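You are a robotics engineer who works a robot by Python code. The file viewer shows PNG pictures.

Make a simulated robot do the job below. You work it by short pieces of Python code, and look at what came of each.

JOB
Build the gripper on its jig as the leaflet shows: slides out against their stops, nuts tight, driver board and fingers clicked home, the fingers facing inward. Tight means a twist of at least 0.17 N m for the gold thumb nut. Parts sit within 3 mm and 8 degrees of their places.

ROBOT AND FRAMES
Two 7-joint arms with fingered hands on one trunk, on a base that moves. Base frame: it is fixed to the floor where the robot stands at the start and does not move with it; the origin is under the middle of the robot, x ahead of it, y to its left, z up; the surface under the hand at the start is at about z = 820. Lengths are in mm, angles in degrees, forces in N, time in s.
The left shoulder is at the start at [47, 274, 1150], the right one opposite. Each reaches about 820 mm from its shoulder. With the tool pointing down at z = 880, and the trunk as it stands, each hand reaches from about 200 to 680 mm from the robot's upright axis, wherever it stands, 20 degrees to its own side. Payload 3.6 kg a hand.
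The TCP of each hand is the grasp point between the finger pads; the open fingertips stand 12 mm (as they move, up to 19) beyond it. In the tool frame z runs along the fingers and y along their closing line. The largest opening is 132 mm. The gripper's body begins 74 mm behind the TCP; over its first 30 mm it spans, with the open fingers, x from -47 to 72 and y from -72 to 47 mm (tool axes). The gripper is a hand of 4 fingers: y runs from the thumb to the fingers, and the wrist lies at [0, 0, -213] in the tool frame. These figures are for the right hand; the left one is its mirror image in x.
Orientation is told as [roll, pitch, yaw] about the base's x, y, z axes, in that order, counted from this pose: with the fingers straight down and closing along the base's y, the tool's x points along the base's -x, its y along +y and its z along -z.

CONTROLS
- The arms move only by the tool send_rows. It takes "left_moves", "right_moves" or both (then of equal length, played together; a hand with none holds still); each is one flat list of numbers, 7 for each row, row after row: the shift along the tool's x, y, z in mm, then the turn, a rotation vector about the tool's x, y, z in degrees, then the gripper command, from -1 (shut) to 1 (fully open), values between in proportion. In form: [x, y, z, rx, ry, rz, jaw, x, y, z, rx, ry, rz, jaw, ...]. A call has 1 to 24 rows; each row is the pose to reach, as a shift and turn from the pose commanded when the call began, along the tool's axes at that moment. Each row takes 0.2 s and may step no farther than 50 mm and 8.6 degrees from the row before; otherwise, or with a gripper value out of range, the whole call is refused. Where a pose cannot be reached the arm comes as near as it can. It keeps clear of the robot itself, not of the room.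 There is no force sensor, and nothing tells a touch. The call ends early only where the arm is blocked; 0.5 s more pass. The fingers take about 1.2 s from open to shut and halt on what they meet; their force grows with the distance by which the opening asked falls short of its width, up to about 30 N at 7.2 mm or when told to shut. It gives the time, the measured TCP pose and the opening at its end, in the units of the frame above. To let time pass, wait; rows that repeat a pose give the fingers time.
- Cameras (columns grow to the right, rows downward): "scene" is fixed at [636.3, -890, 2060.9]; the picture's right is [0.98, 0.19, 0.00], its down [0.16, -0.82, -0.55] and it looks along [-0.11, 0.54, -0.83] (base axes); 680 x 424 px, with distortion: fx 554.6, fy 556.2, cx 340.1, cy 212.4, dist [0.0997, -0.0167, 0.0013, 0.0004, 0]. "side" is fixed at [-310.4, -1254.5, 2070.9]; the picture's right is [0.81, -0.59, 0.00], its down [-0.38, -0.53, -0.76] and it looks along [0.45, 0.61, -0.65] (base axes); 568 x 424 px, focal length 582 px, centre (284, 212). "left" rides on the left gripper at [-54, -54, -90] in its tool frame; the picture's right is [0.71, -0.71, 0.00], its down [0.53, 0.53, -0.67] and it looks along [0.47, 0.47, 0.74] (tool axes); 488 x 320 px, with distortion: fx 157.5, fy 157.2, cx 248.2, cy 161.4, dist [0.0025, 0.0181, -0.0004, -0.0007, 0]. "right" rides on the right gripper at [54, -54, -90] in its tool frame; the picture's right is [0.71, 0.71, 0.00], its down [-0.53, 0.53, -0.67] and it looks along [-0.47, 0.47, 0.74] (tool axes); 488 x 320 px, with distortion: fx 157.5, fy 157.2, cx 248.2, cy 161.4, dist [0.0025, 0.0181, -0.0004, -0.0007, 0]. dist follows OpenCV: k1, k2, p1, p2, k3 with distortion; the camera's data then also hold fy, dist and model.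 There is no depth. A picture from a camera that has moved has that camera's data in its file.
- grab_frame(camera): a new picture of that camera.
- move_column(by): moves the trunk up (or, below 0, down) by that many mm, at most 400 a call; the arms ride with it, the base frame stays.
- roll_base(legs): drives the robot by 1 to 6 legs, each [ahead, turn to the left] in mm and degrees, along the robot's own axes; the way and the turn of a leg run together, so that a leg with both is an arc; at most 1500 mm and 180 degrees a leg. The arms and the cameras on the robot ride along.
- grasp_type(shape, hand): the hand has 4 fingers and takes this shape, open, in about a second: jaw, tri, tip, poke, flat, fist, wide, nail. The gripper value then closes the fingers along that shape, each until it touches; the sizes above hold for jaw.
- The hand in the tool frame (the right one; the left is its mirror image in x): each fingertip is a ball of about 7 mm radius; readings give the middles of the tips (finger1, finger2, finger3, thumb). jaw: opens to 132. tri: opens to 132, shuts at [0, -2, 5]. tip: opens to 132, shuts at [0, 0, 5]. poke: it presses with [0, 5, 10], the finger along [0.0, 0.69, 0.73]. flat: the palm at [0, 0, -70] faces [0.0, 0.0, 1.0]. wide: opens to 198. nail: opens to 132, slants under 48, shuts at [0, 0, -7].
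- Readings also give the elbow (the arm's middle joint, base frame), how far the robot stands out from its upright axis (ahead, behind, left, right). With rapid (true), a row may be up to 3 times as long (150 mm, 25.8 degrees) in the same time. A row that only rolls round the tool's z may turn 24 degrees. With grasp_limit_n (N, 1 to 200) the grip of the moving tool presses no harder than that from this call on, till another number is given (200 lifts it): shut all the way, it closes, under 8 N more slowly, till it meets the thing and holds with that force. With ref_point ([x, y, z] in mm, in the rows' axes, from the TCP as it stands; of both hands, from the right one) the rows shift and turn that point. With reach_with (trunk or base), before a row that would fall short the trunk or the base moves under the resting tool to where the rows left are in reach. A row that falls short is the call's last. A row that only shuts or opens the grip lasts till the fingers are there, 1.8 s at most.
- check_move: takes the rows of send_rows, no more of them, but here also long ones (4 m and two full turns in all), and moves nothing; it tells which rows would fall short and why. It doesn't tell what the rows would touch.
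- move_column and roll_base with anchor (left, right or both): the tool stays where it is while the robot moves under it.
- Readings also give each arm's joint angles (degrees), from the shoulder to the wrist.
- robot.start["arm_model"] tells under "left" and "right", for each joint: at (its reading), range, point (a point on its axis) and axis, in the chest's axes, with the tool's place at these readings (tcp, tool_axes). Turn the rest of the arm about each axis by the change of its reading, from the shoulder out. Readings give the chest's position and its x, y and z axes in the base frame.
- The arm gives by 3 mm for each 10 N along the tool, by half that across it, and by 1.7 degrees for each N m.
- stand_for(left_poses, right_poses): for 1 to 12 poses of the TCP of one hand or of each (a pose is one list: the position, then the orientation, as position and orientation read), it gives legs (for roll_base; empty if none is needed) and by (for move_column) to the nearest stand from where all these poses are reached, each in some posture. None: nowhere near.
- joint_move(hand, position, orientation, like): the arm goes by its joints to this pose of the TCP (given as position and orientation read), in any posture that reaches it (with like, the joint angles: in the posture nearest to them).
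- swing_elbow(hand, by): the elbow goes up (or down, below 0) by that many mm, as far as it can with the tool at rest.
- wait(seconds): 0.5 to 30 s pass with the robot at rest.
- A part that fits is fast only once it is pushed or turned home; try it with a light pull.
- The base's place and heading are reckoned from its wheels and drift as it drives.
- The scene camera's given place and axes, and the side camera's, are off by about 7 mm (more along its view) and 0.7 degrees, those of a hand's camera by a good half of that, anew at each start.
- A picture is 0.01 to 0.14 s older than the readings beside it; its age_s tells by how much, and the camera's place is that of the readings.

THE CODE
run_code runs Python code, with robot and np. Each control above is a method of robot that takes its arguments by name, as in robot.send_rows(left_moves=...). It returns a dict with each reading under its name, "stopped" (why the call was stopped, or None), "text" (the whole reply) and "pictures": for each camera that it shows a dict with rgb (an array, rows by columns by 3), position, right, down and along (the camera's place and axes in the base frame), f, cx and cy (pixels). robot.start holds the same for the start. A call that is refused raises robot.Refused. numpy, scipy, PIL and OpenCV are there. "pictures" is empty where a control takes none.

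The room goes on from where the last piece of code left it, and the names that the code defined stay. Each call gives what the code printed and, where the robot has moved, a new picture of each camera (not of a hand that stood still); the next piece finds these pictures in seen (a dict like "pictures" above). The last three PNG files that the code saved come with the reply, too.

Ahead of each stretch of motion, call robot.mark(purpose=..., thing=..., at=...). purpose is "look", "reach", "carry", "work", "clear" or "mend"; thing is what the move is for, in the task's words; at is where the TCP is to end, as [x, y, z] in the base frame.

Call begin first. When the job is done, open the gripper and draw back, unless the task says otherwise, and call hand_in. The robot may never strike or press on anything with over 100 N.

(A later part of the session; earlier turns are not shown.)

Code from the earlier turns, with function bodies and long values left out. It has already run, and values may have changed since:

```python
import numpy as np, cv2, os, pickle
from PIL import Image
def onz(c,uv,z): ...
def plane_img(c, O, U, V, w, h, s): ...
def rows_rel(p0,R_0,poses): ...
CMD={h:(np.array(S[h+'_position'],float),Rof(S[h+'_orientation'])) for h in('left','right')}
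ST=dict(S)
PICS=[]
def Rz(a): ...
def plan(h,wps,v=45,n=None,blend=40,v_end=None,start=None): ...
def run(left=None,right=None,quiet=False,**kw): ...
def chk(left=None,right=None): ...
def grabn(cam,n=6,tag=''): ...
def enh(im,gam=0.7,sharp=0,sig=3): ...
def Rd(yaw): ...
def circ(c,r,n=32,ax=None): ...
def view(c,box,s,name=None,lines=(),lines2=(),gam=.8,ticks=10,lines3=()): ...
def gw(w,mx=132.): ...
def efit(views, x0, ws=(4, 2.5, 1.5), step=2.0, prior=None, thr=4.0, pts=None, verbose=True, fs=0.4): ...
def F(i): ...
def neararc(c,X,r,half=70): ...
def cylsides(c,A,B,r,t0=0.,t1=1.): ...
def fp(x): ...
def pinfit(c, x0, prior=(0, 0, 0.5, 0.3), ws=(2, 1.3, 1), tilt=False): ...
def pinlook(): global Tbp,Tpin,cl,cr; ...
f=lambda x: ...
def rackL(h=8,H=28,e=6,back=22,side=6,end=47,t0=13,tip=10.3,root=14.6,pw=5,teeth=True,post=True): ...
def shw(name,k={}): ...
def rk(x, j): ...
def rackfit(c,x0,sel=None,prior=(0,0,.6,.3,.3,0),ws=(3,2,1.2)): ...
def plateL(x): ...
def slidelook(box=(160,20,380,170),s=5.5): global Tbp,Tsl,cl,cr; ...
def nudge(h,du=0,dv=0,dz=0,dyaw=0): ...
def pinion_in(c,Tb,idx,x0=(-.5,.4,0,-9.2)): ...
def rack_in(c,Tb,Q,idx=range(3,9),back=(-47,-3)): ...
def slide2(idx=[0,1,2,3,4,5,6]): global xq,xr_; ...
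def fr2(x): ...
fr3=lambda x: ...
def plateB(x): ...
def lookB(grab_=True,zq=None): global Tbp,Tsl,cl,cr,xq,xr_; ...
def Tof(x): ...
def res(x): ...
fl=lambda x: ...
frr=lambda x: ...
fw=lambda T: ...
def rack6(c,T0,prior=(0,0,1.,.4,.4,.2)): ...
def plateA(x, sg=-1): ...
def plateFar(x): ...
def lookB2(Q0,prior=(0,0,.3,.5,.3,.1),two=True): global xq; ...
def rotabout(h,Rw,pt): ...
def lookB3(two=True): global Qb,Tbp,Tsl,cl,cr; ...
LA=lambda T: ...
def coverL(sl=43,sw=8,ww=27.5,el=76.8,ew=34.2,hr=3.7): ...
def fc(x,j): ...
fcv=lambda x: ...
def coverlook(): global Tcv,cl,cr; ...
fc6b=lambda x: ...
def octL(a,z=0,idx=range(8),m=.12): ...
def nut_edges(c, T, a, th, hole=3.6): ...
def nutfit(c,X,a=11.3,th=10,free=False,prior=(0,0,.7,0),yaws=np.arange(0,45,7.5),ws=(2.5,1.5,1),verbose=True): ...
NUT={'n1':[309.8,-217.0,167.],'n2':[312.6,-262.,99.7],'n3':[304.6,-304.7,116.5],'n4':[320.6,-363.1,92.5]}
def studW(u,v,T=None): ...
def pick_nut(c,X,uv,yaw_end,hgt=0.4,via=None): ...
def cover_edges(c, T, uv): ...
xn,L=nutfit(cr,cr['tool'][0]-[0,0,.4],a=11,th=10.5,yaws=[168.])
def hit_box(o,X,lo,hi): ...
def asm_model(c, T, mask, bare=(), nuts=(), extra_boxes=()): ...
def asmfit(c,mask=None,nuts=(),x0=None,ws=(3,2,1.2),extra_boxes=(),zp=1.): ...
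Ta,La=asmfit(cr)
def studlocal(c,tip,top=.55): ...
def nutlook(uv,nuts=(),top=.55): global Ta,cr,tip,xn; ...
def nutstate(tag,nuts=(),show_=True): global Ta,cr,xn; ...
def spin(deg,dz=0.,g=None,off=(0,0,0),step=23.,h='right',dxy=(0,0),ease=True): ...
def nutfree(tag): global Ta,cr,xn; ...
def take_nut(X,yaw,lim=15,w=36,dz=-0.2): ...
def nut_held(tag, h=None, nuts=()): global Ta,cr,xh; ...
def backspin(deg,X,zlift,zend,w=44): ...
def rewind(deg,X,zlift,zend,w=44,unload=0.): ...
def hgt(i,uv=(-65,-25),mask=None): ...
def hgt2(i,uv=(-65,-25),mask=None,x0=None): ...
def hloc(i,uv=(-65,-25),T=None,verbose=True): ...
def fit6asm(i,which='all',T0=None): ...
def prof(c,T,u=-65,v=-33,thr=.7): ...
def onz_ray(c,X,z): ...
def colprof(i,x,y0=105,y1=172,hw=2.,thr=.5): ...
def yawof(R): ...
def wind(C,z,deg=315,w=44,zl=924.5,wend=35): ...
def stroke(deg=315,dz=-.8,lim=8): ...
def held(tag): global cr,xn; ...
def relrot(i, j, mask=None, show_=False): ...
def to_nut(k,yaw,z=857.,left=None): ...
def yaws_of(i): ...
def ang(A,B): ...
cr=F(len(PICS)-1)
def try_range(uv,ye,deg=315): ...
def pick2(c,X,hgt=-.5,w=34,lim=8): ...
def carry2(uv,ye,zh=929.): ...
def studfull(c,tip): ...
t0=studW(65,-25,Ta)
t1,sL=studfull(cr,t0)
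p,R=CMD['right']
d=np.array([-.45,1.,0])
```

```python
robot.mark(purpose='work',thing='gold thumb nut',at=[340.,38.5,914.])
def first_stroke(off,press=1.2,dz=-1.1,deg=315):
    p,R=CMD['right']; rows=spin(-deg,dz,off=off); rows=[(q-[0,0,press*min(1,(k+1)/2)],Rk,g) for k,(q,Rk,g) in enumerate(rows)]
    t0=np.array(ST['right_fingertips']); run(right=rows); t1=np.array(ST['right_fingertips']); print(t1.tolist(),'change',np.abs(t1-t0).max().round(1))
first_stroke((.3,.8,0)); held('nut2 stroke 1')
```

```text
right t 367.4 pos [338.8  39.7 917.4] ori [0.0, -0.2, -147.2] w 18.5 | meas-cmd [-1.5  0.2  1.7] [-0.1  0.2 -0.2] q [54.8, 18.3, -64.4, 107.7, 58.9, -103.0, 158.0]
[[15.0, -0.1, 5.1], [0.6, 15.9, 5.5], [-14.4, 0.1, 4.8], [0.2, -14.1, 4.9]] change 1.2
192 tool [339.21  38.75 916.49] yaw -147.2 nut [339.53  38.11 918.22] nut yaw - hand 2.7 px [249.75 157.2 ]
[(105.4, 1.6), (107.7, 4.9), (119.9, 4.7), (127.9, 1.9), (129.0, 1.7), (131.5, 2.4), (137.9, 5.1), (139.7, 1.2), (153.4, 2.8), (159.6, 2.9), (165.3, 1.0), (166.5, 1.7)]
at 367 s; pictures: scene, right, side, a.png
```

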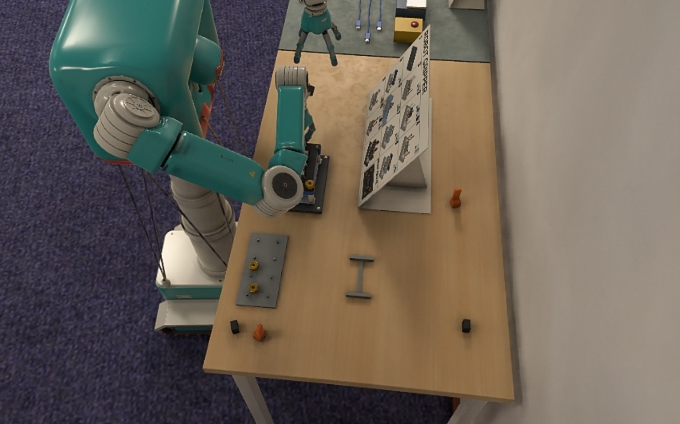

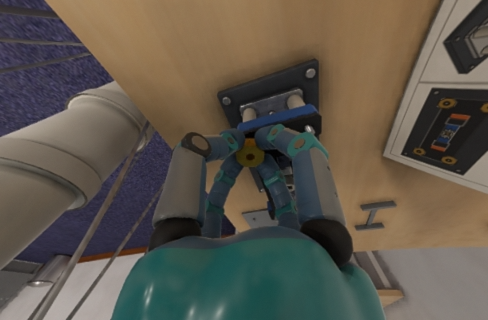

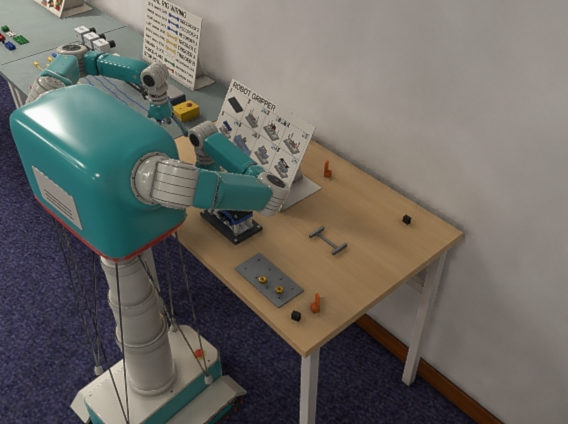

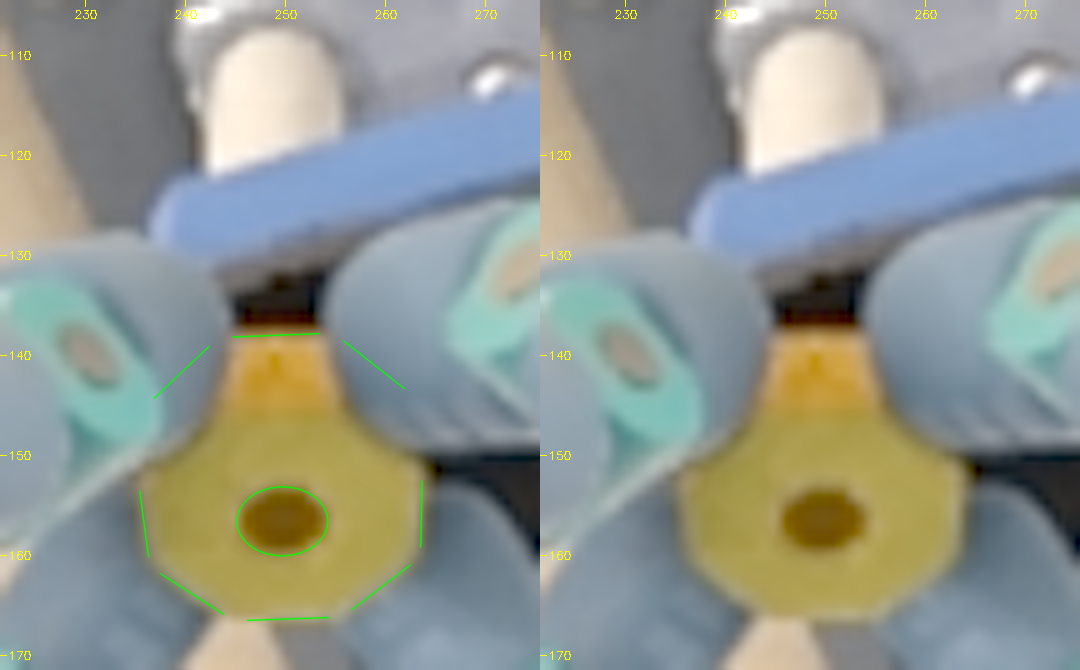

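```python
def wind(C,z,deg=315,w=42,zl=925.,wend=35,a0=7.,a1=4.):
    p,R=CMD['right']; rows=[(p,R,gw(w))]
    n=int(np.ceil((deg-a0-a1)/23.7))
    rows.append((np.array([p[0],p[1],zl]),Rz(a0)@R,gw(w)))
    for k in range(n):
        s=(k+1)/n; rows.append((np.array([p[0]+(C[0]-p[0])*s,p[1]+(C[1]-p[1])*s,zl]),Rz(a0+(deg-a0-a1)*s)@R,gw(w)))
    rows.append((np.array([C[0],C[1],z+1]),Rz(deg)@R,gw(w-4))); rows.append((np.array([C[0],C[1],z]),Rz(deg)@R,gw(wend)))
    run(right=rows)
def stroke(deg=315,dz=-1.1,lim=8,off=None):
    p,R=CMD['right']; run(right=[(p,R,-1),(p,R,-1)],grasp_limit_n=lim); t0=np.array(ST['right_fingertips']); print(t0.tolist())
    run(right=spin(-deg,dz,off=(0,0,0) if off is None else off)); t1=np.array(ST['right_fingertips']); print(t1.tolist(),'change',np.abs(t1-t0).max().round(1))
wind((340.1,39.),916.8,deg=317,w=40,a0=0,a1=8); stroke(); held('nut2 stroke 2')
```

```text
right t 372.3 pos [338.9  39.5 915. ] ori [0.3, 0.0, 169.8] w 33.3 | meas-cmd [-1.2  0.5 -1.8] [-0.3  0.1 -0.2] q [83.9, 24.2, -93.3, 107.8, 79.2, -71.5, -146.9]
right t 373.6 pos [338.7  39.4 914.5] ori [0.3, 0.0, 169.6] w 16.6 | meas-cmd [-1.4  0.4 -2.3] [-0.3  0.1 -0.4] q [83.8, 24.2, -93.3, 107.7, 79.2, -71.5, -146.8]
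[[16.2, -0.2, 5.7], [-0.5, 16.5, 6.7], [-15.2, 0.5, 4.7], [0.1, -14.1, 5.2]]
right t 377.1 pos [339.7  39.4 915.9] ori [0.2, 0.2, -145.1] w 16.1 | meas-cmd [-0.4  0.4  0.2] [-0.  -0.3 -0.1] q [52.2, 17.0, -62.4, 107.7, 55.9, -105.2, 154.3]
[[15.3, 0.2, 4.7], [0.3, 15.9, 6.5], [-15.2, 0.5, 4.7], [0.1, -14.1, 5.2]] change 1.0
193 tool [339.75  38.82 915.77] yaw -145.1 nut [340.05  38.01 917.77] nut yaw - hand -0.4 px [249.77 157.59]
[(105.5, 3.1), (108.5, 4.7), (120.8, 4.6), (128.9, 1.5), (130.2, 2.0), (133.4, 2.2), (138.2, 5.0), (145.5, 1.3), (153.7, 2.4), (160.0, 1.8), (167.0, 1.7)]
at 377 s; pictures: scene, side, a.png
```

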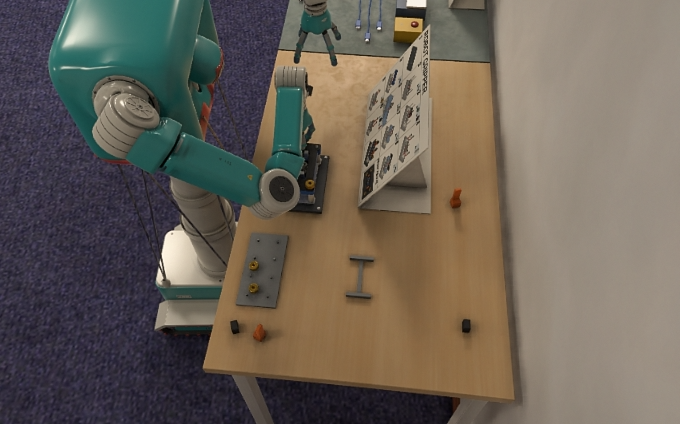

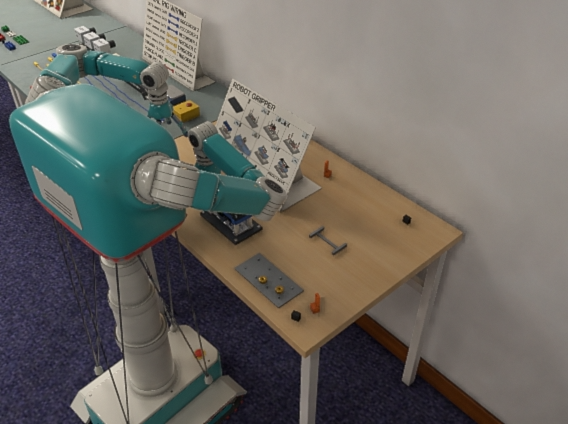

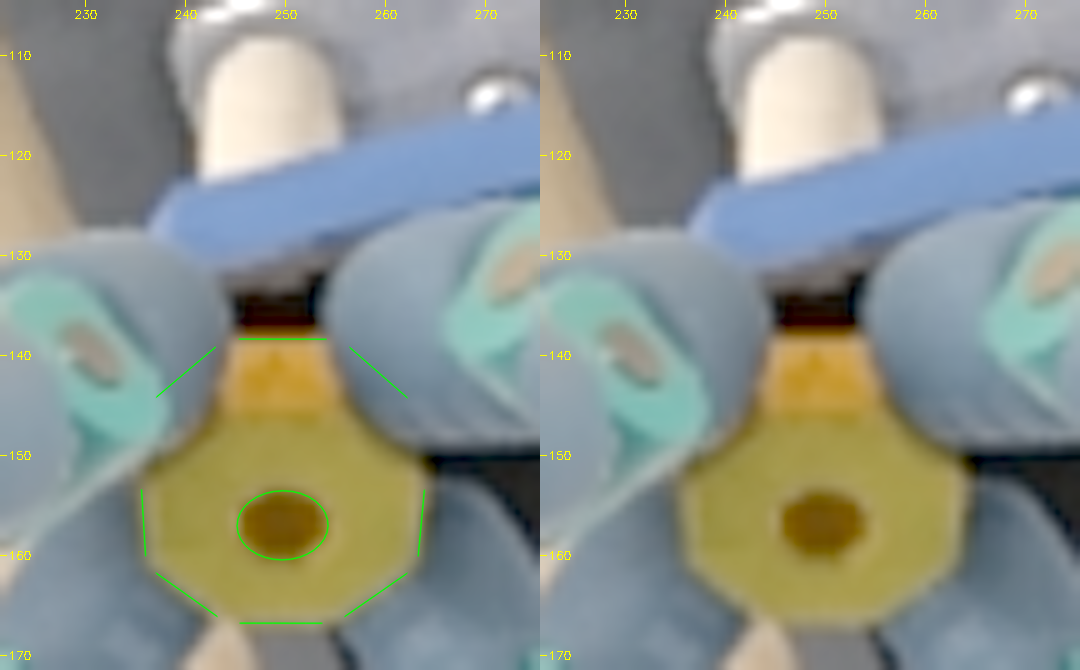

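```python
wind((340.3,38.9),916.3,deg=315,w=40,a0=0,a1=8); stroke(); held('nut2 stroke 3')
```

```text
right t 381.8 pos [340.8  38.3 914.9] ori [0.1, 0.0, 170.1] w 34.5 | meas-cmd [ 0.5 -0.6 -1.4] [-0.1  0.   0.1] q [83.1, 24.6, -92.6, 108.1, 78.7, -72.2, -147.4]
right t 383.1 pos [340.5  38.8 915.1] ori [0.0, -0.1, 170.0] w 14.7 | meas-cmd [ 0.2 -0.1 -1.2] [ 0.   0.1 -0. ] q [83.1, 24.6, -92.6, 108.1, 78.7, -72.2, -147.3]
[[15.6, 0.3, 5.0], [0.5, 15.6, 6.0], [-16.4, 0.0, 5.0], [0.8, -15.3, 6.3]]
right t 386.7 pos [339.7  38.9 915.4] ori [0.0, 0.1, -145.4] w 15.6 | meas-cmd [-0.6  0.   0.2] [ 0.1 -0.1 -0.4] q [53.7, 17.9, -63.8, 107.6, 57.5, -103.6, 155.4]
[[15.6, 0.3, 5.0], [-0.4, 15.7, 4.7], [-14.4, 0.4, 6.4], [0.8, -15.3, 6.3]] change 2.0
194 tool [339.79  38.06 915.08] yaw -145.4 nut [339.81  37.76 917.35] nut yaw - hand 0.1 px [249.29 157.38]
[(105.6, 3.9), (108.5, 4.6), (121.0, 4.4), (128.9, 1.2), (130.7, 2.2), (132.0, 1.3), (133.3, 2.5), (137.9, 5.2), (139.8, 1.2), (153.6, 2.5), (159.8, 2.2), (166.7, 2.0)]
at 387 s; pictures: scene, side, a.png
```

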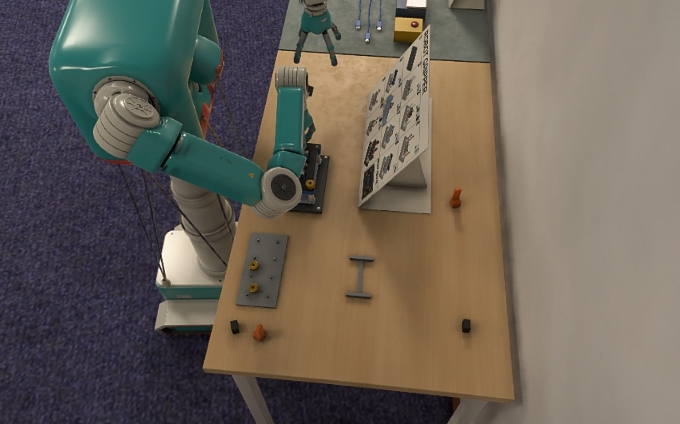

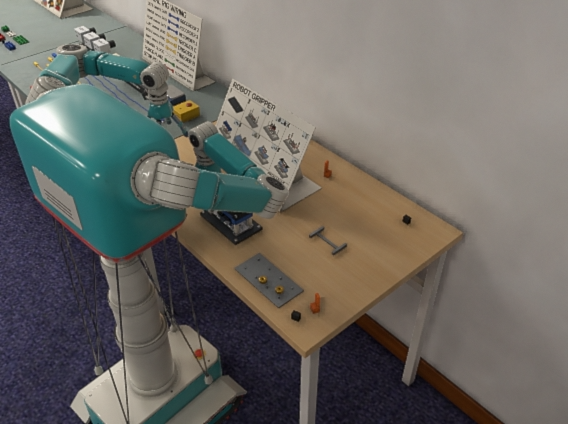

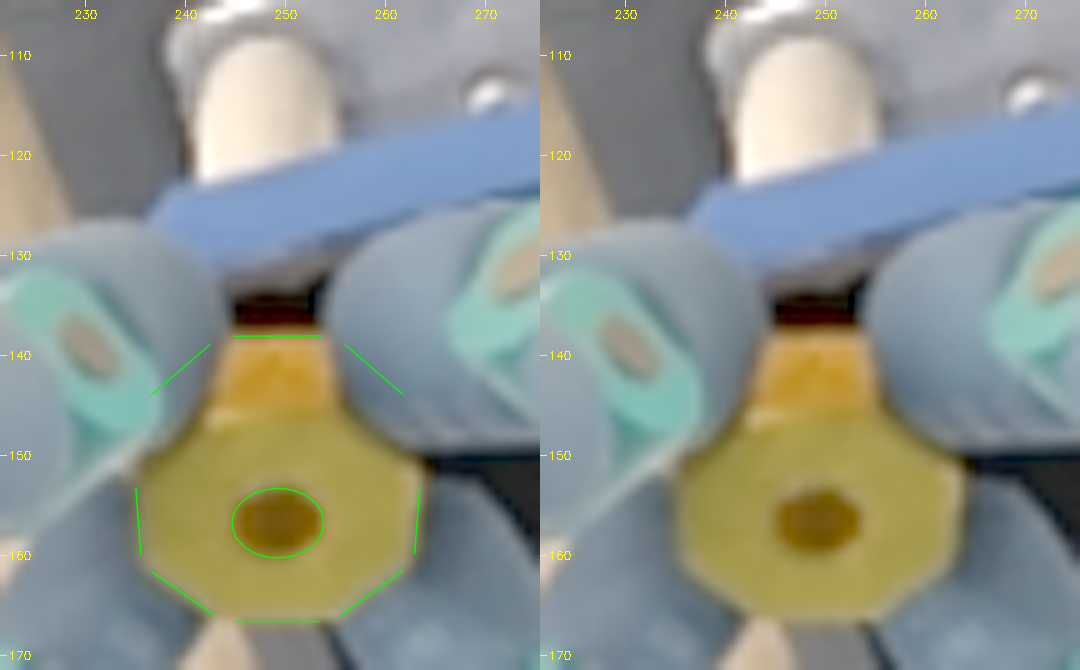

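```python
def tighten(chunks,lim=30,grip=True):
    p,R=CMD['right']
    if grip: run(right=[(p,R,-1),(p,R,-1)],grasp_limit_n=lim); print(ST['right_fingertips'])
    tot=0
    for d in chunks:
        run(right=spin(-d,-d/400,step=19,ease=False),quiet=True); tot+=d; held('tighten %d'%tot); a,b=yaws_of(len(PICS)-1); rel_=(xn[3]-a+22.5)%45-22.5
        print('turned',tot,'lag',round((a-b+180)%360-180,2),'read',round((ST['right_orientation'][2]-b+180)%360-180,2),'rel',round(rel_,1),ST['right_fingertips'],'q7',ST['right_joint angles'][6])
        if (a-b+180)%360-180>.4 or abs(rel_)>7: break
    return tot
wind((340.3,38.9),915.3,deg=315,w=40,a0=0,a1=8); tighten([90,75,75,75])
```

```text
right t 391.4 pos [339.8  38.9 915.9] ori [0.1, 0.0, 170.1] w 33.6 | meas-cmd [-0.5  0.   0.6] [-0.1  0.   0.1] q [83.8, 24.5, -93.3, 108.0, 79.1, -71.2, -147.1]
right t 392.9 pos [339.8  38.9 915.1] ori [0.1, 0.0, 170.0] w 16.7 | meas-cmd [-0.5  0.  -0.2] [-0.1  0.  -0. ] q [83.7, 24.4, -93.4, 107.9, 79.0, -71.2, -147.0]
[[14.6, -0.2, 4.0], [0.2, 15.2, 4.2], [-13.5, 0.9, 4.5], [-0.7, -13.3, 4.8]]
195 tool [339.6   36.88 914.94] yaw 80.1 nut [338.8   37.69 916.62] nut yaw - hand 0.7 px [249.43 157.68]
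[(105.7, 2.2), (145.6, 2.9), (147.1, 1.9), (153.8, 4.8), (160.1, 2.2), (161.1, 2.8), (166.7, 7.0)]
turned 90 lag 0.06 read 0.0 rel 0.7 [[14.6, -0.2, 4.0], [0.2, 15.2, 4.2], [-13.5, 0.9, 4.5], [-0.7, -13.3, 4.8]] q7 -59.1
196 tool [340.05  36.83 914.26] yaw 5.0 nut [340.5  37.2 916.4] nut yaw - hand 0.2 px [249.05 157.53]
[(105.5, 1.7), (121.6, 3.6), (129.7, 1.7), (133.1, 1.1), (138.2, 3.6), (147.2, 2.4), (153.9, 5.4), (160.1, 3.8), (166.6, 3.9)]
turned 165 lag -0.03 read 0.0 rel 0.2 [[14.6, -0.2, 4.0], [0.2, 15.2, 4.2], [-13.5, 0.9, 4.5], [-0.7, -13.3, 4.8]] q7 13.6
197 tool [339.97  37.98 913.45] yaw -70.4 nut [339.89  38.04 916.85] nut yaw - hand 3.2 px [249.23 157.96]
[(106.1, 1.2), (107.8, 3.4), (121.9, 4.7), (129.9, 1.4), (130.9, 1.2), (132.1, 1.1), (134.9, 1.1), (138.5, 4.6), (147.5, 2.2), (153.9, 4.9), (160.4, 3.1), (160.6, 3.1), (167.5, 6.8)]
turned 240 lag -0.43 read -0.4 rel 3.2 [[14.6, -0.2, 4.0], [0.2, 15.2, 4.2], [-14.8, 0.1, 5.0], [-0.7, -13.3, 4.8]] q7 85.6
198 tool [339.97  38.19 914.1 ] yaw -145.2 nut [340.08  37.7  916.71] nut yaw - hand -1.6 px [249.46 157.82]
[(105.7, 4.8), (109.4, 3.5), (121.7, 4.0), (130.0, 1.7), (131.1, 1.9), (133.9, 2.2), (138.3, 4.9), (145.7, 1.3), (153.8, 2.9), (160.4, 1.9), (167.5, 2.4)]
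turned 315 lag -0.22 read -0.2 rel -1.6 [[14.6, -0.2, 4.0], [0.2, 15.2, 4.2], [-14.1, 0.2, 5.0], [-0.7, -13.3, 4.8]] q7 155.9
at 399 s; pictures: scene, side, a.png
```

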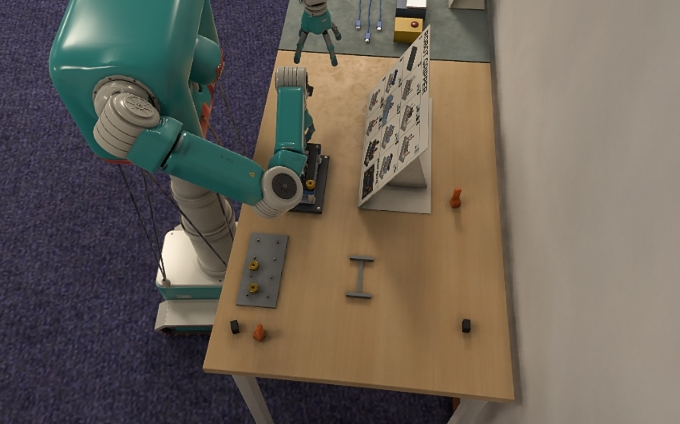

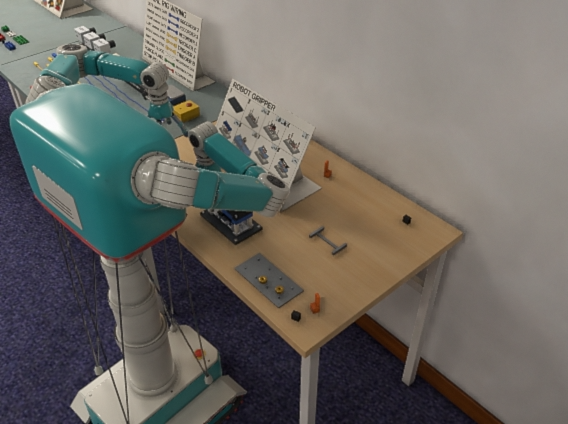

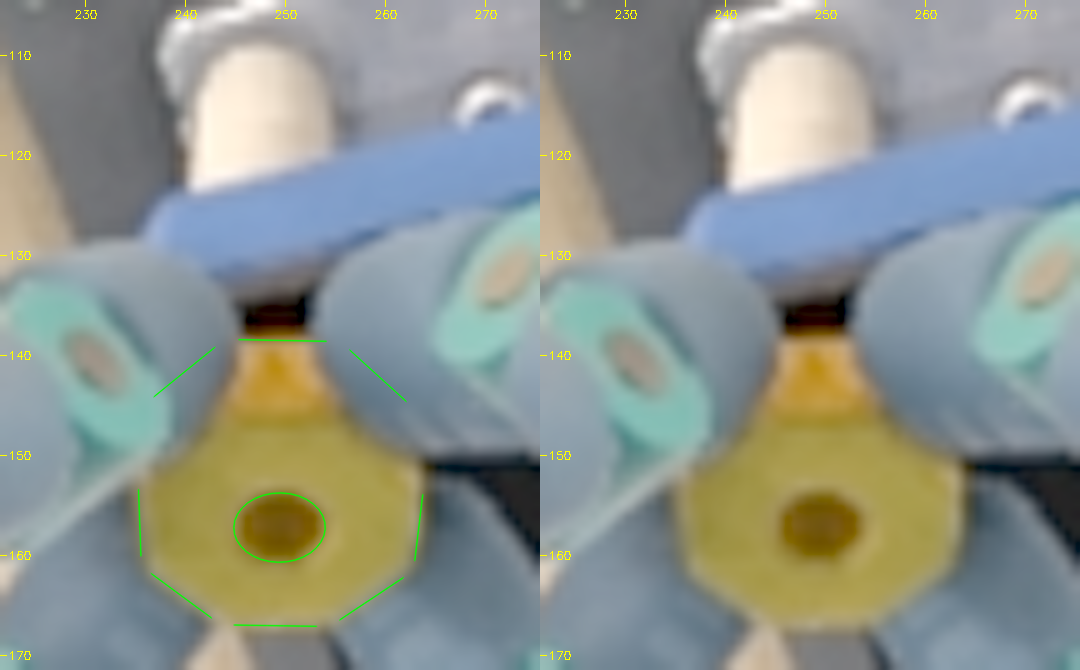

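```python
wind((340.2,38.7),914.8,deg=315,w=40,a0=0,a1=8); stroke(lim=30,dz=-.8); held('nut2 stroke 5'); print(yaws_of(len(PICS)-1))
```

```text
right t 404.0 pos [341.7  39.7 913.8] ori [0.2, -0.1, 170.0] w 34.6 | meas-cmd [ 1.5  1.  -1. ] [-0.2  0.1  0. ] q [83.5, 24.4, -92.9, 107.5, 79.1, -71.8, -147.7]
right t 405.4 pos [340.7  39.2 913. ] ori [0.3, -0.1, 170.0] w 16.5 | meas-cmd [ 0.5  0.5 -1.8] [-0.3  0.2  0. ] q [83.4, 24.4, -93.0, 107.6, 79.0, -71.7, -147.6]
[[11.5, -0.4, 3.7], [0.2, 14.2, 4.6], [-15.1, 1.0, 3.9], [-0.2, -12.0, 4.1]]
right t 408.8 pos [341.   38.3 913.4] ori [0.1, -0.1, -144.7] w 16.2 | meas-cmd [ 0.8 -0.4 -0.6] [-0.1  0.   0.3] q [54.5, 18.3, -64.7, 107.5, 58.2, -102.7, 155.3]
[[9.7, -0.3, 3.1], [0.0, 11.7, 4.2], [-11.9, -0.2, 4.0], [0.2, -11.2, 3.3]] change 3.2
199 tool [340.81  38.35 913.44] yaw -144.7 nut [340.3   36.35 915.14] nut yaw - hand 7.5 px [248.98 158.59]
[(105.9, 5.6), (109.5, 4.6), (122.3, 4.1), (130.9, 1.6), (132.2, 1.9), (134.1, 1.0), (135.2, 1.5), (137.0, 1.2), (138.0, 1.4), (139.0, 1.5), (144.1, 1.0), (146.6, 1.6), (148.5, 1.1), (154.7, 3.3), (161.1, 1.5), (162.0, 1.6), (168.0, 1.4)]
(-144.71, -145.0)
at 409 s; pictures: scene, side, a.png
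```

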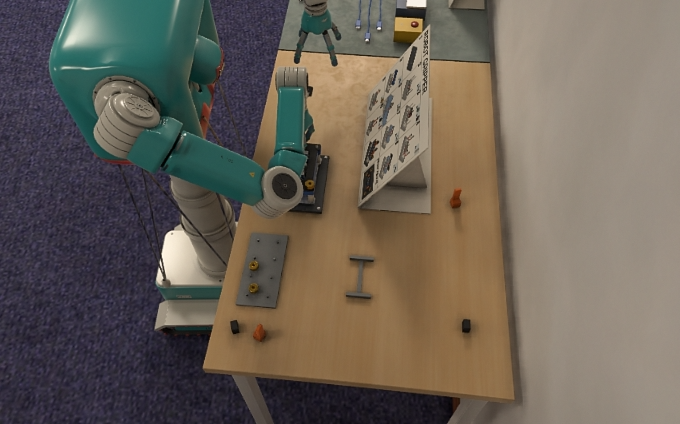

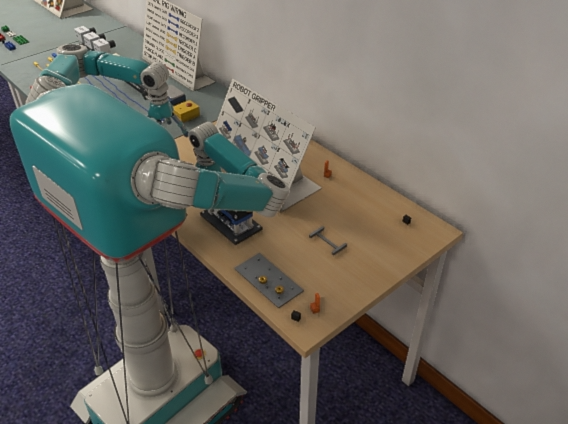

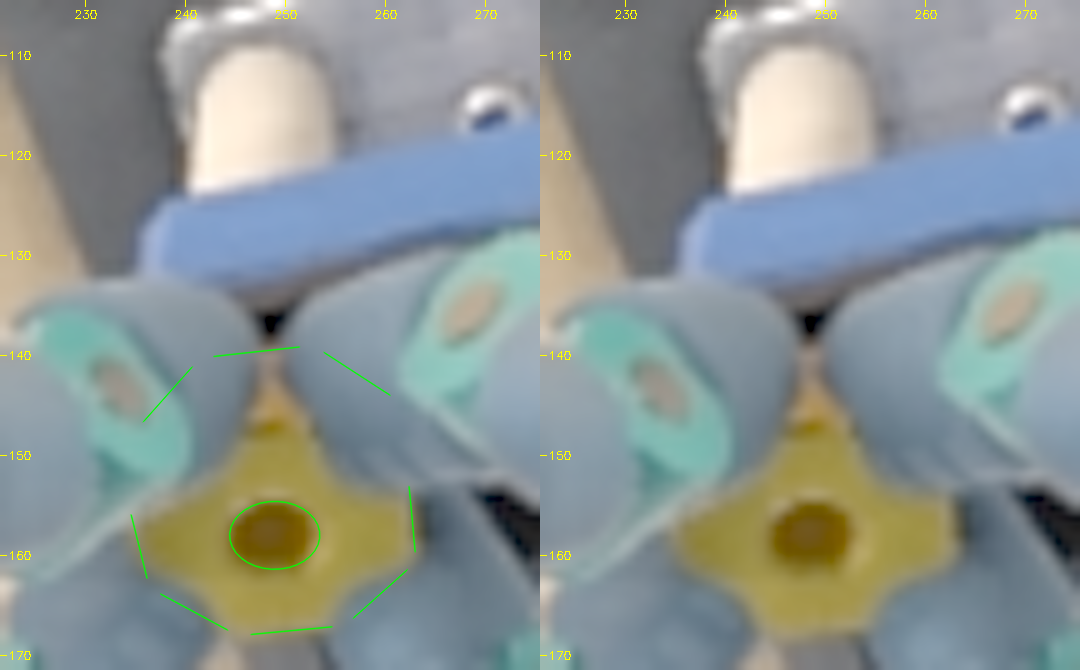

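```python
def twist_release(d=10,w=40):
    if d: run(right=spin(-d,0,step=5,ease=False)); print(ST['right_fingertips'])
    held('twisted'); ia=len(PICS)-1; imA=view(cr,(222,122,276,172),10,gam=.5)
    p,R=CMD['right']; run(right=[(p,R,gw(w))]); held('released'); ib=len(PICS)-1
    x=relrot(ia,ib); print(yaws_of(ia),yaws_of(ib),'nut yaw',round(xn[3]%45,1),'twist ~',round(-x[2]/1.7,2),round((yaws_of(ia)[0]-yaws_of(ib)[0])/1.7,2))
    Image.fromarray(np.hstack([imA,view(cr,(222,122,276,172),10,gam=.5)])).save('a.png')
twist_release(10)
```

```text
right t 409.5 pos [339.6  38.4 913.1] ori [0.1, -0.1, -154.2] w 16.2 | meas-cmd [-0.6 -0.3 -0.9] [-0.1  0.   0.8] q [52.9, 17.5, -63.3, 107.3, 56.7, -104.2, 163.7]
[[9.7, -0.3, 3.1], [0.0, 11.7, 4.2], [-11.9, -0.2, 4.0], [0.2, -11.2, 3.3]]
200 tool [339.86  38.03 912.81] yaw -154.3 nut [338.84  36.05 914.32] nut yaw - hand 19.5 px [248.79 158.59]
[(106.0, 4.4), (109.6, 3.2), (121.9, 3.6), (131.1, 1.8), (131.8, 1.8), (134.0, 2.4), (137.0, 1.4), (138.2, 1.9), (140.8, 1.0), (154.7, 3.8), (161.1, 1.7), (162.0, 1.8), (167.9, 3.2)]
right t 410.9 pos [341.   36.8 914.5] ori [0.1, -0.2, -154.9] w 39.6 | meas-cmd [ 0.8 -1.9  0.5] [-0.2  0.1  0.1] q [52.8, 17.6, -63.1, 107.6, 56.7, -104.5, 164.3]
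201 tool [340.39  36.53 914.22] yaw -154.9 nut [340.39  37.35 916.33] nut yaw - hand 13.1 px [248.85 156.21]
[(105.5, 1.4), (108.2, 2.7), (119.9, 3.2), (127.8, 2.4), (131.8, 1.6), (136.5, 6.1), (144.9, 1.8), (152.5, 4.1), (158.5, 3.1), (165.6, 2.6)]
200 201 n 132 rot [ 0.016  0.004 -0.617] shift [-0.46 -1.41  0.97] med 0.142 | cmd diff 0.0
(-154.26, -155.0) (-154.93, -155.0) nut yaw 38.1 twist ~ 0.36 0.39
at 411 s; pictures: scene, right, side, a.png
```

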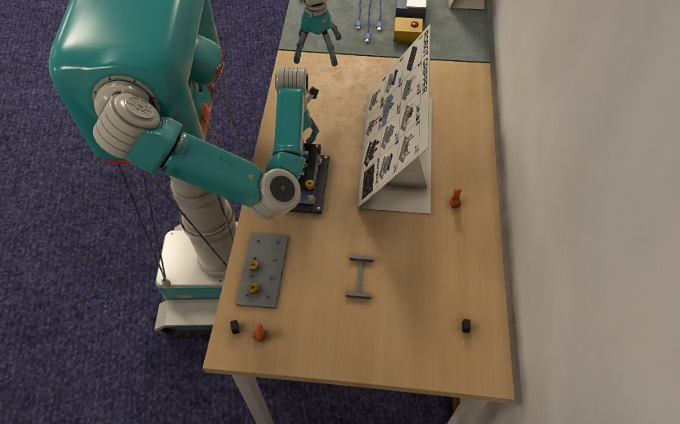

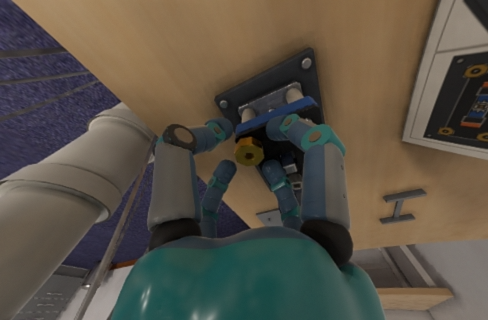

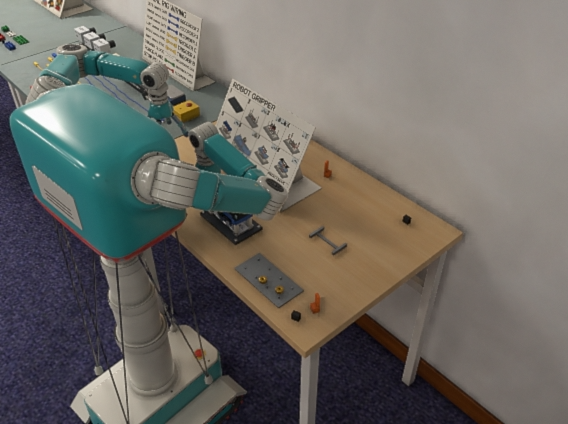

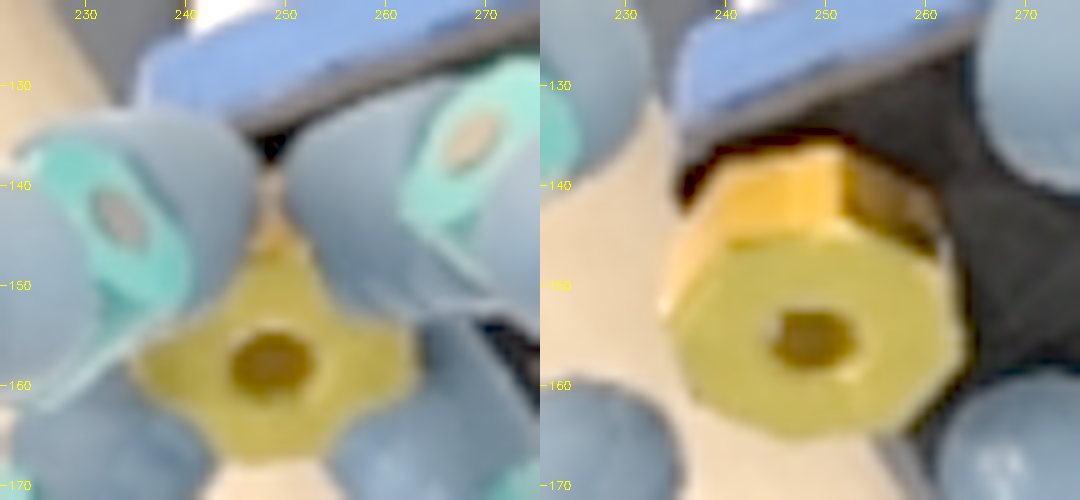

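```python
def to_nut(k,yaw,z=857.,w=34):
    x,y,_=NUT[k]; p,R=CMD['right']; y0=yawof(R); 
    robot.mark(purpose='reach',thing='gold thumb nut',at=[x,y,840.])
    Y=lambda s:Rd(y0+(yaw-y0)*s)
    wp=[([p[0],p[1],946],Y(.03),gw(40)),([372,-150,944],Y(.5),gw(40)),([x+12,y+10,888],Y(.93),gw(w+1)),([x,y,872],Y(1),gw(w)),([x,y,z],Y(1),gw(w))]
    pl=plan('right',wp,v=46,blend=25,v_end=6)
    print(len(pl)); t=chk(right=pl)
    if 'every row' in t: run(right=pl)
to_nut('n3',26.5,w=32)
cr=grabn('right',8,'nut3 hover'); cr=F(len(PICS)-1); X3,L=nutfit(cr,[*NUT['n3'][:2],841.],a=11,th=10.5)
Rp=Rd(X3[3]); tips=[circ(X3[:3]+Rp@np.array(d)*23+[0,0,-7],7) for d in([1,0,0],[0,1,0],[-1,0,0],[0,-1,0])]
a=view(cr,(200,100,300,190),9,lines=L,lines2=tips,gam=.6); Image.fromarray(a).save('a.png'); print(cr['tool'][0])
```

```text
26
right hand would fall short: row 23, 24 (row 23: joint 6, 7 at its end (1 is at the shoulder); short by 3.0 mm and 103.0 degrees; another posture of the arm reaches the last pose; with reach_with the robot looks for a place from which the rows are in reach)
nut [ 302.87 -312.5   841.02 -100.08] yaw mod 45 34.9 err 0.97
[340.3863951   36.52534265 914.21661608]
at 411 s; pictures: scene, side, a.png
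```

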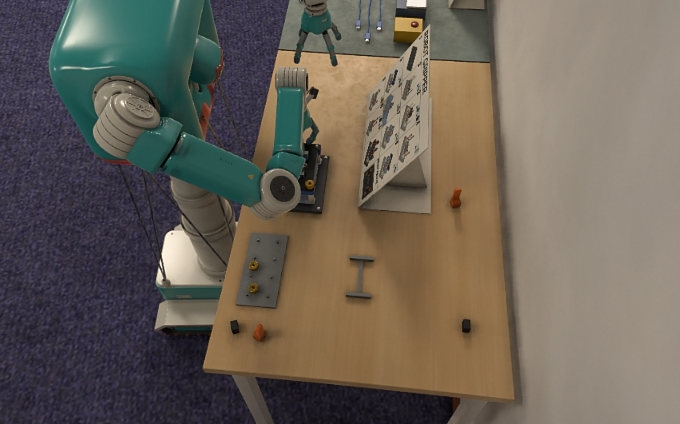

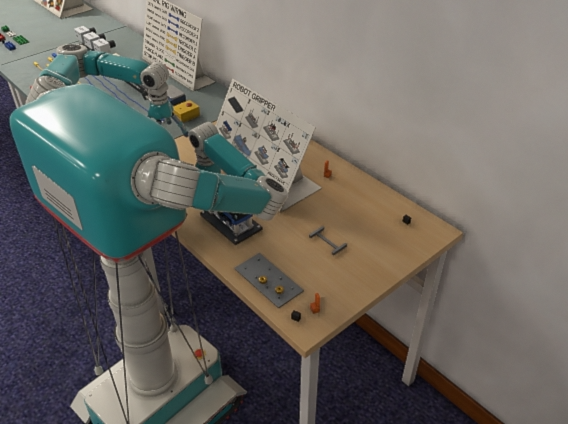

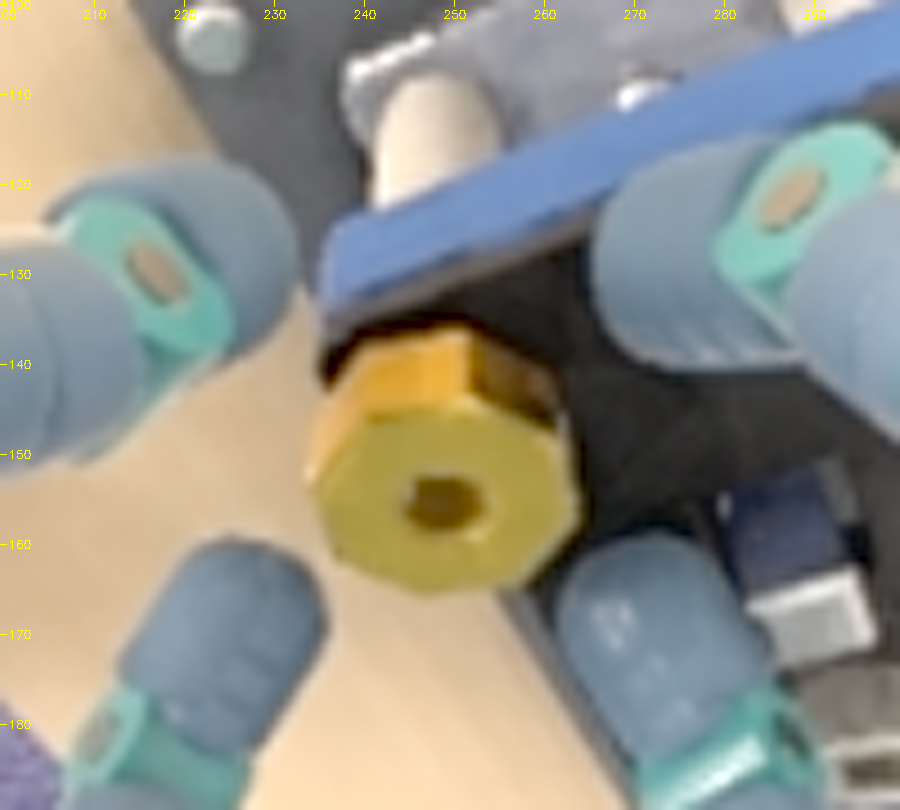

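```python
def unwrap(rows):
    a=np.array(rows,float).reshape(-1,7); prev=np.zeros(3)
    for r in a:
        v=r[3:6]; n=np.linalg.norm(v)
        if n>1e-6:
            c=[v+k*360*v/n for k in(-2,-1,0,1,2)]; r[3:6]=min(c,key=lambda q:np.linalg.norm(q-prev))
        prev=r[3:6].copy()
    return a.ravel().tolist()
def chk(left=None,right=None,quiet=False):
    a={}
    for h,x in(('left',left),('right',right)):
        if x:
            if len(x)>24: x=[x[int(round(i))] for i in np.linspace(0,len(x)-1,24)]
            a[h+'_moves']=unwrap(rows_rel(*CMD[h],x))
    t=robot.check_move(**a)['text']; t='\n'.join(l for l in t.split('\n') if 'fingertips at' not in l)
    if not quiet: print(t)
    return t
to_nut('n3',26.5,w=32)
if CMD['right'][0][2]<870:
    cr=grabn('right',8,'nut3 hover'); cr=F(len(PICS)-1); X3,L=nutfit(cr,[*NUT['n3'][:2],841.],a=11,th=10.5)
    Rp=Rd(X3[3]); tips=[circ(X3[:3]+Rp@np.array(d)*23+[0,0,-7],7) for d in([1,0,0],[0,1,0],[-1,0,0],[0,-1,0])]
    a=view(cr,(200,100,300,190),9,lines=L,lines2=tips,gam=.6); Image.fromarray(a).save('a.png'); print(cr['tool'][0])
```

```text
26
every row is in reach
right t 416.9 pos [ 302.7 -306.9  856.4] ori [0.1, 0.1, 26.4] w 32.0 | meas-cmd [-1.9 -2.2 -0.6] [ 0.   0.1 -0.1] q [38.6, 85.9, -83.3, 137.9, 51.7, -60.5, -33.9]
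nut [ 305.49 -304.63  840.65   24.37] yaw mod 45 24.4 err 0.31
[ 302.40819808 -306.78427229  856.12094421]
at 417 s; pictures: scene, right, side, a.png
```

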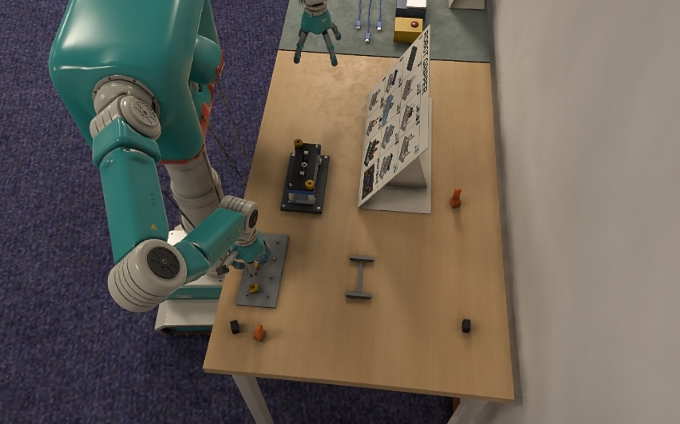

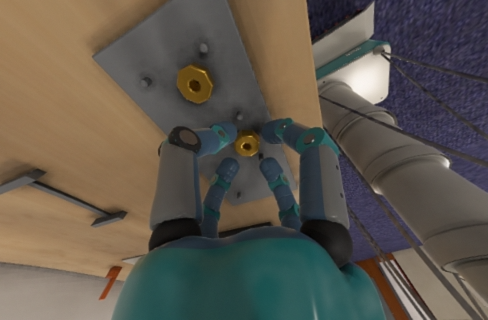

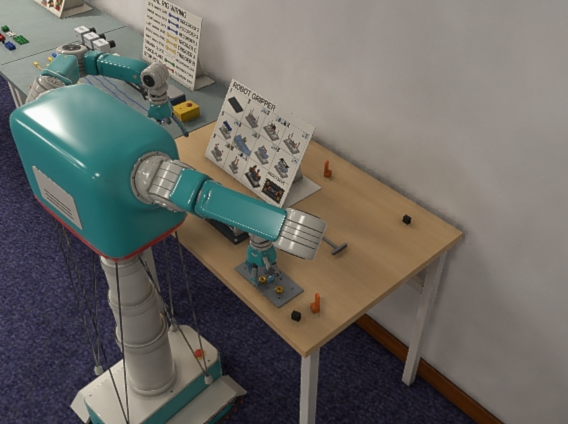

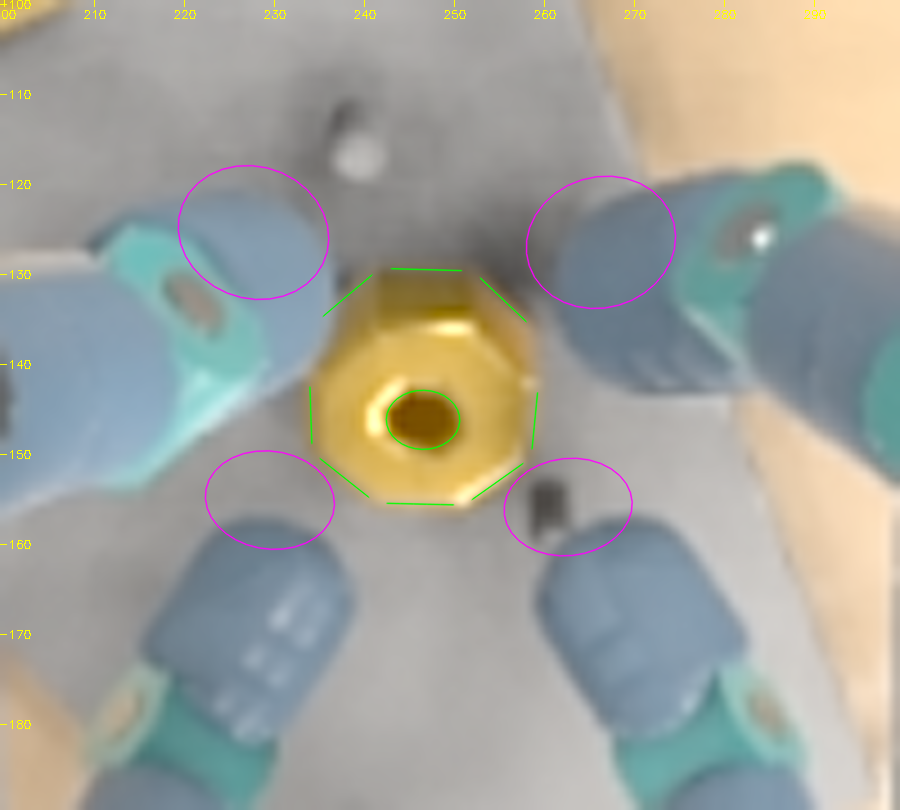

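```python
view(cr,(225,100,285,205),9,'a.png',gam=.7,ticks=5)
for nm,b,t in(('A',(260.4,154.3),(260.7,159.3)),('B',(238.3,113),(239.4,117))):
    B=onz(cr,b,826.); o=np.array(cr['position']); d=onz(cr,t,826.)-o; s=((B-o)[:2]@d[:2])/(d[:2]@d[:2]); tp_=o+s*d
    r=(B-X3[:3])[:2]; print(nm,B.round(1),'top',tp_.round(1),'r',np.hypot(*r).round(1),'az',np.degrees(np.arctan2(r[1],r[0])).round(1))
```

```text
A [ 298.8 -280.2  826. ] top [ 298.9 -280.3  833.8] r 25.3 az 105.4
B [ 304.1 -329.9  826. ] top [ 303.  -329.4  833. ] r 25.3 az -93.1
at 417 s; pictures: a.png
```

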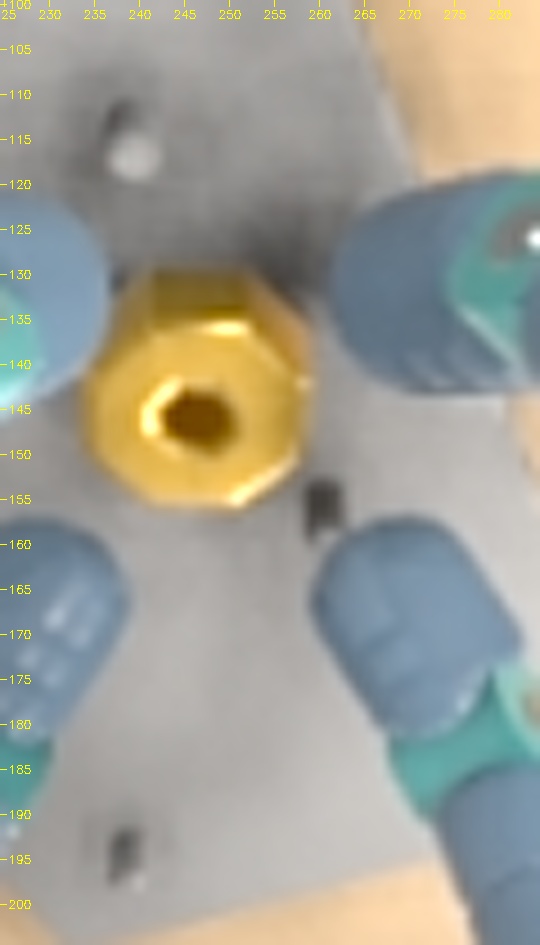

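```python
ims=[]
ids=[188,len(PICS)-1,160]
for i in ids:
    c=F(i); im=plane_img(c,[370,-240,826],[0,-1,0],[-1,0,0],170,110,5); im=np.ascontiguousarray(enh(im.astype(np.float32),.7))
    for k in('n3','n4'):
        x,y,_=NUT[k]; cv2.circle(im,(int((-240-y)*5),int((370-x)*5)),5*25,(0,255,0),1)
    ims.append(im)
Image.fromarray(np.vstack(ims[:2])).save('a.png'); print(ids)
```

```text
[188, 203, 160]
at 417 s; pictures: a.png
```

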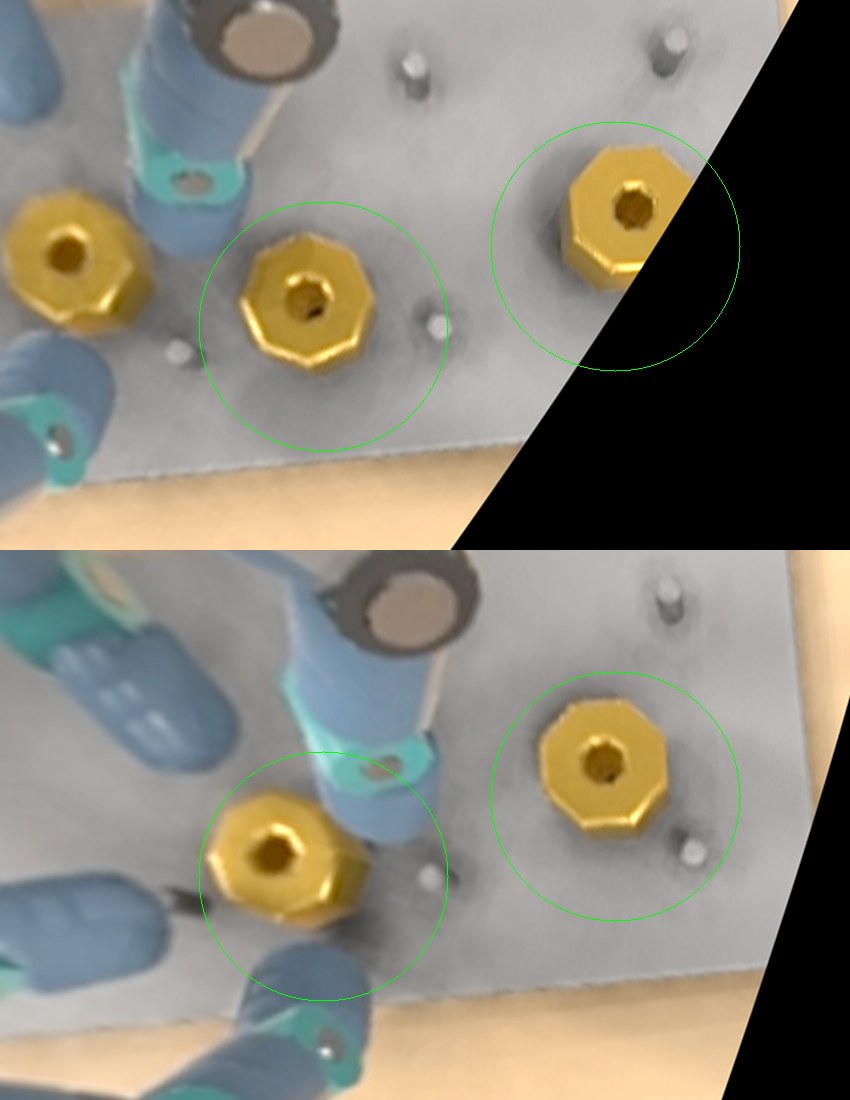

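```python
p,R=CMD['right']; tgt=np.array([X3[0]+.7,X3[1]+.7,851.]); 
pl=[(p+(tgt-p)*np.array([min(1,s*1.6),min(1,s*1.6),s**2]),Rz(39.5*s)@R,gw(31)) for s in(.15,.36,.57,.78,.93,1.)]
run(right=pl)
cr=grabn('right',8,'nut3 hover 2'); cr=F(len(PICS)-1); X3,L=nutfit(cr,X3[:3],a=11,th=10.5,prior=(0,0,2,0))
Rp=Rd(66); tips=[circ(X3[:3]+Rp@np.array(d)*22.5+[0,0,-7],7) for d in([1,0,0],[0,1,0],[-1,0,0],[0,-1,0])]
a=view(cr,(200,100,300,190),9,lines=L,lines2=tips,gam=.6); Image.fromarray(a).save('a.png'); print(cr['tool'][0])
```

```text
right t 418.4 pos [ 305.2 -304.8  851. ] ori [0.0, -0.1, 66.2] w 30.8 | meas-cmd [-1.  -0.9  0. ] [ 0.1 -0.   0.2] q [42.7, 84.9, -88.4, 136.8, 50.8, -58.9, -72.1]
nut [ 304.28 -304.18  840.87   26.75] yaw mod 45 26.8 err 0.37
[ 304.82626025 -304.68105691  850.47422993]
at 418 s; pictures: scene, right, side, a.png
```

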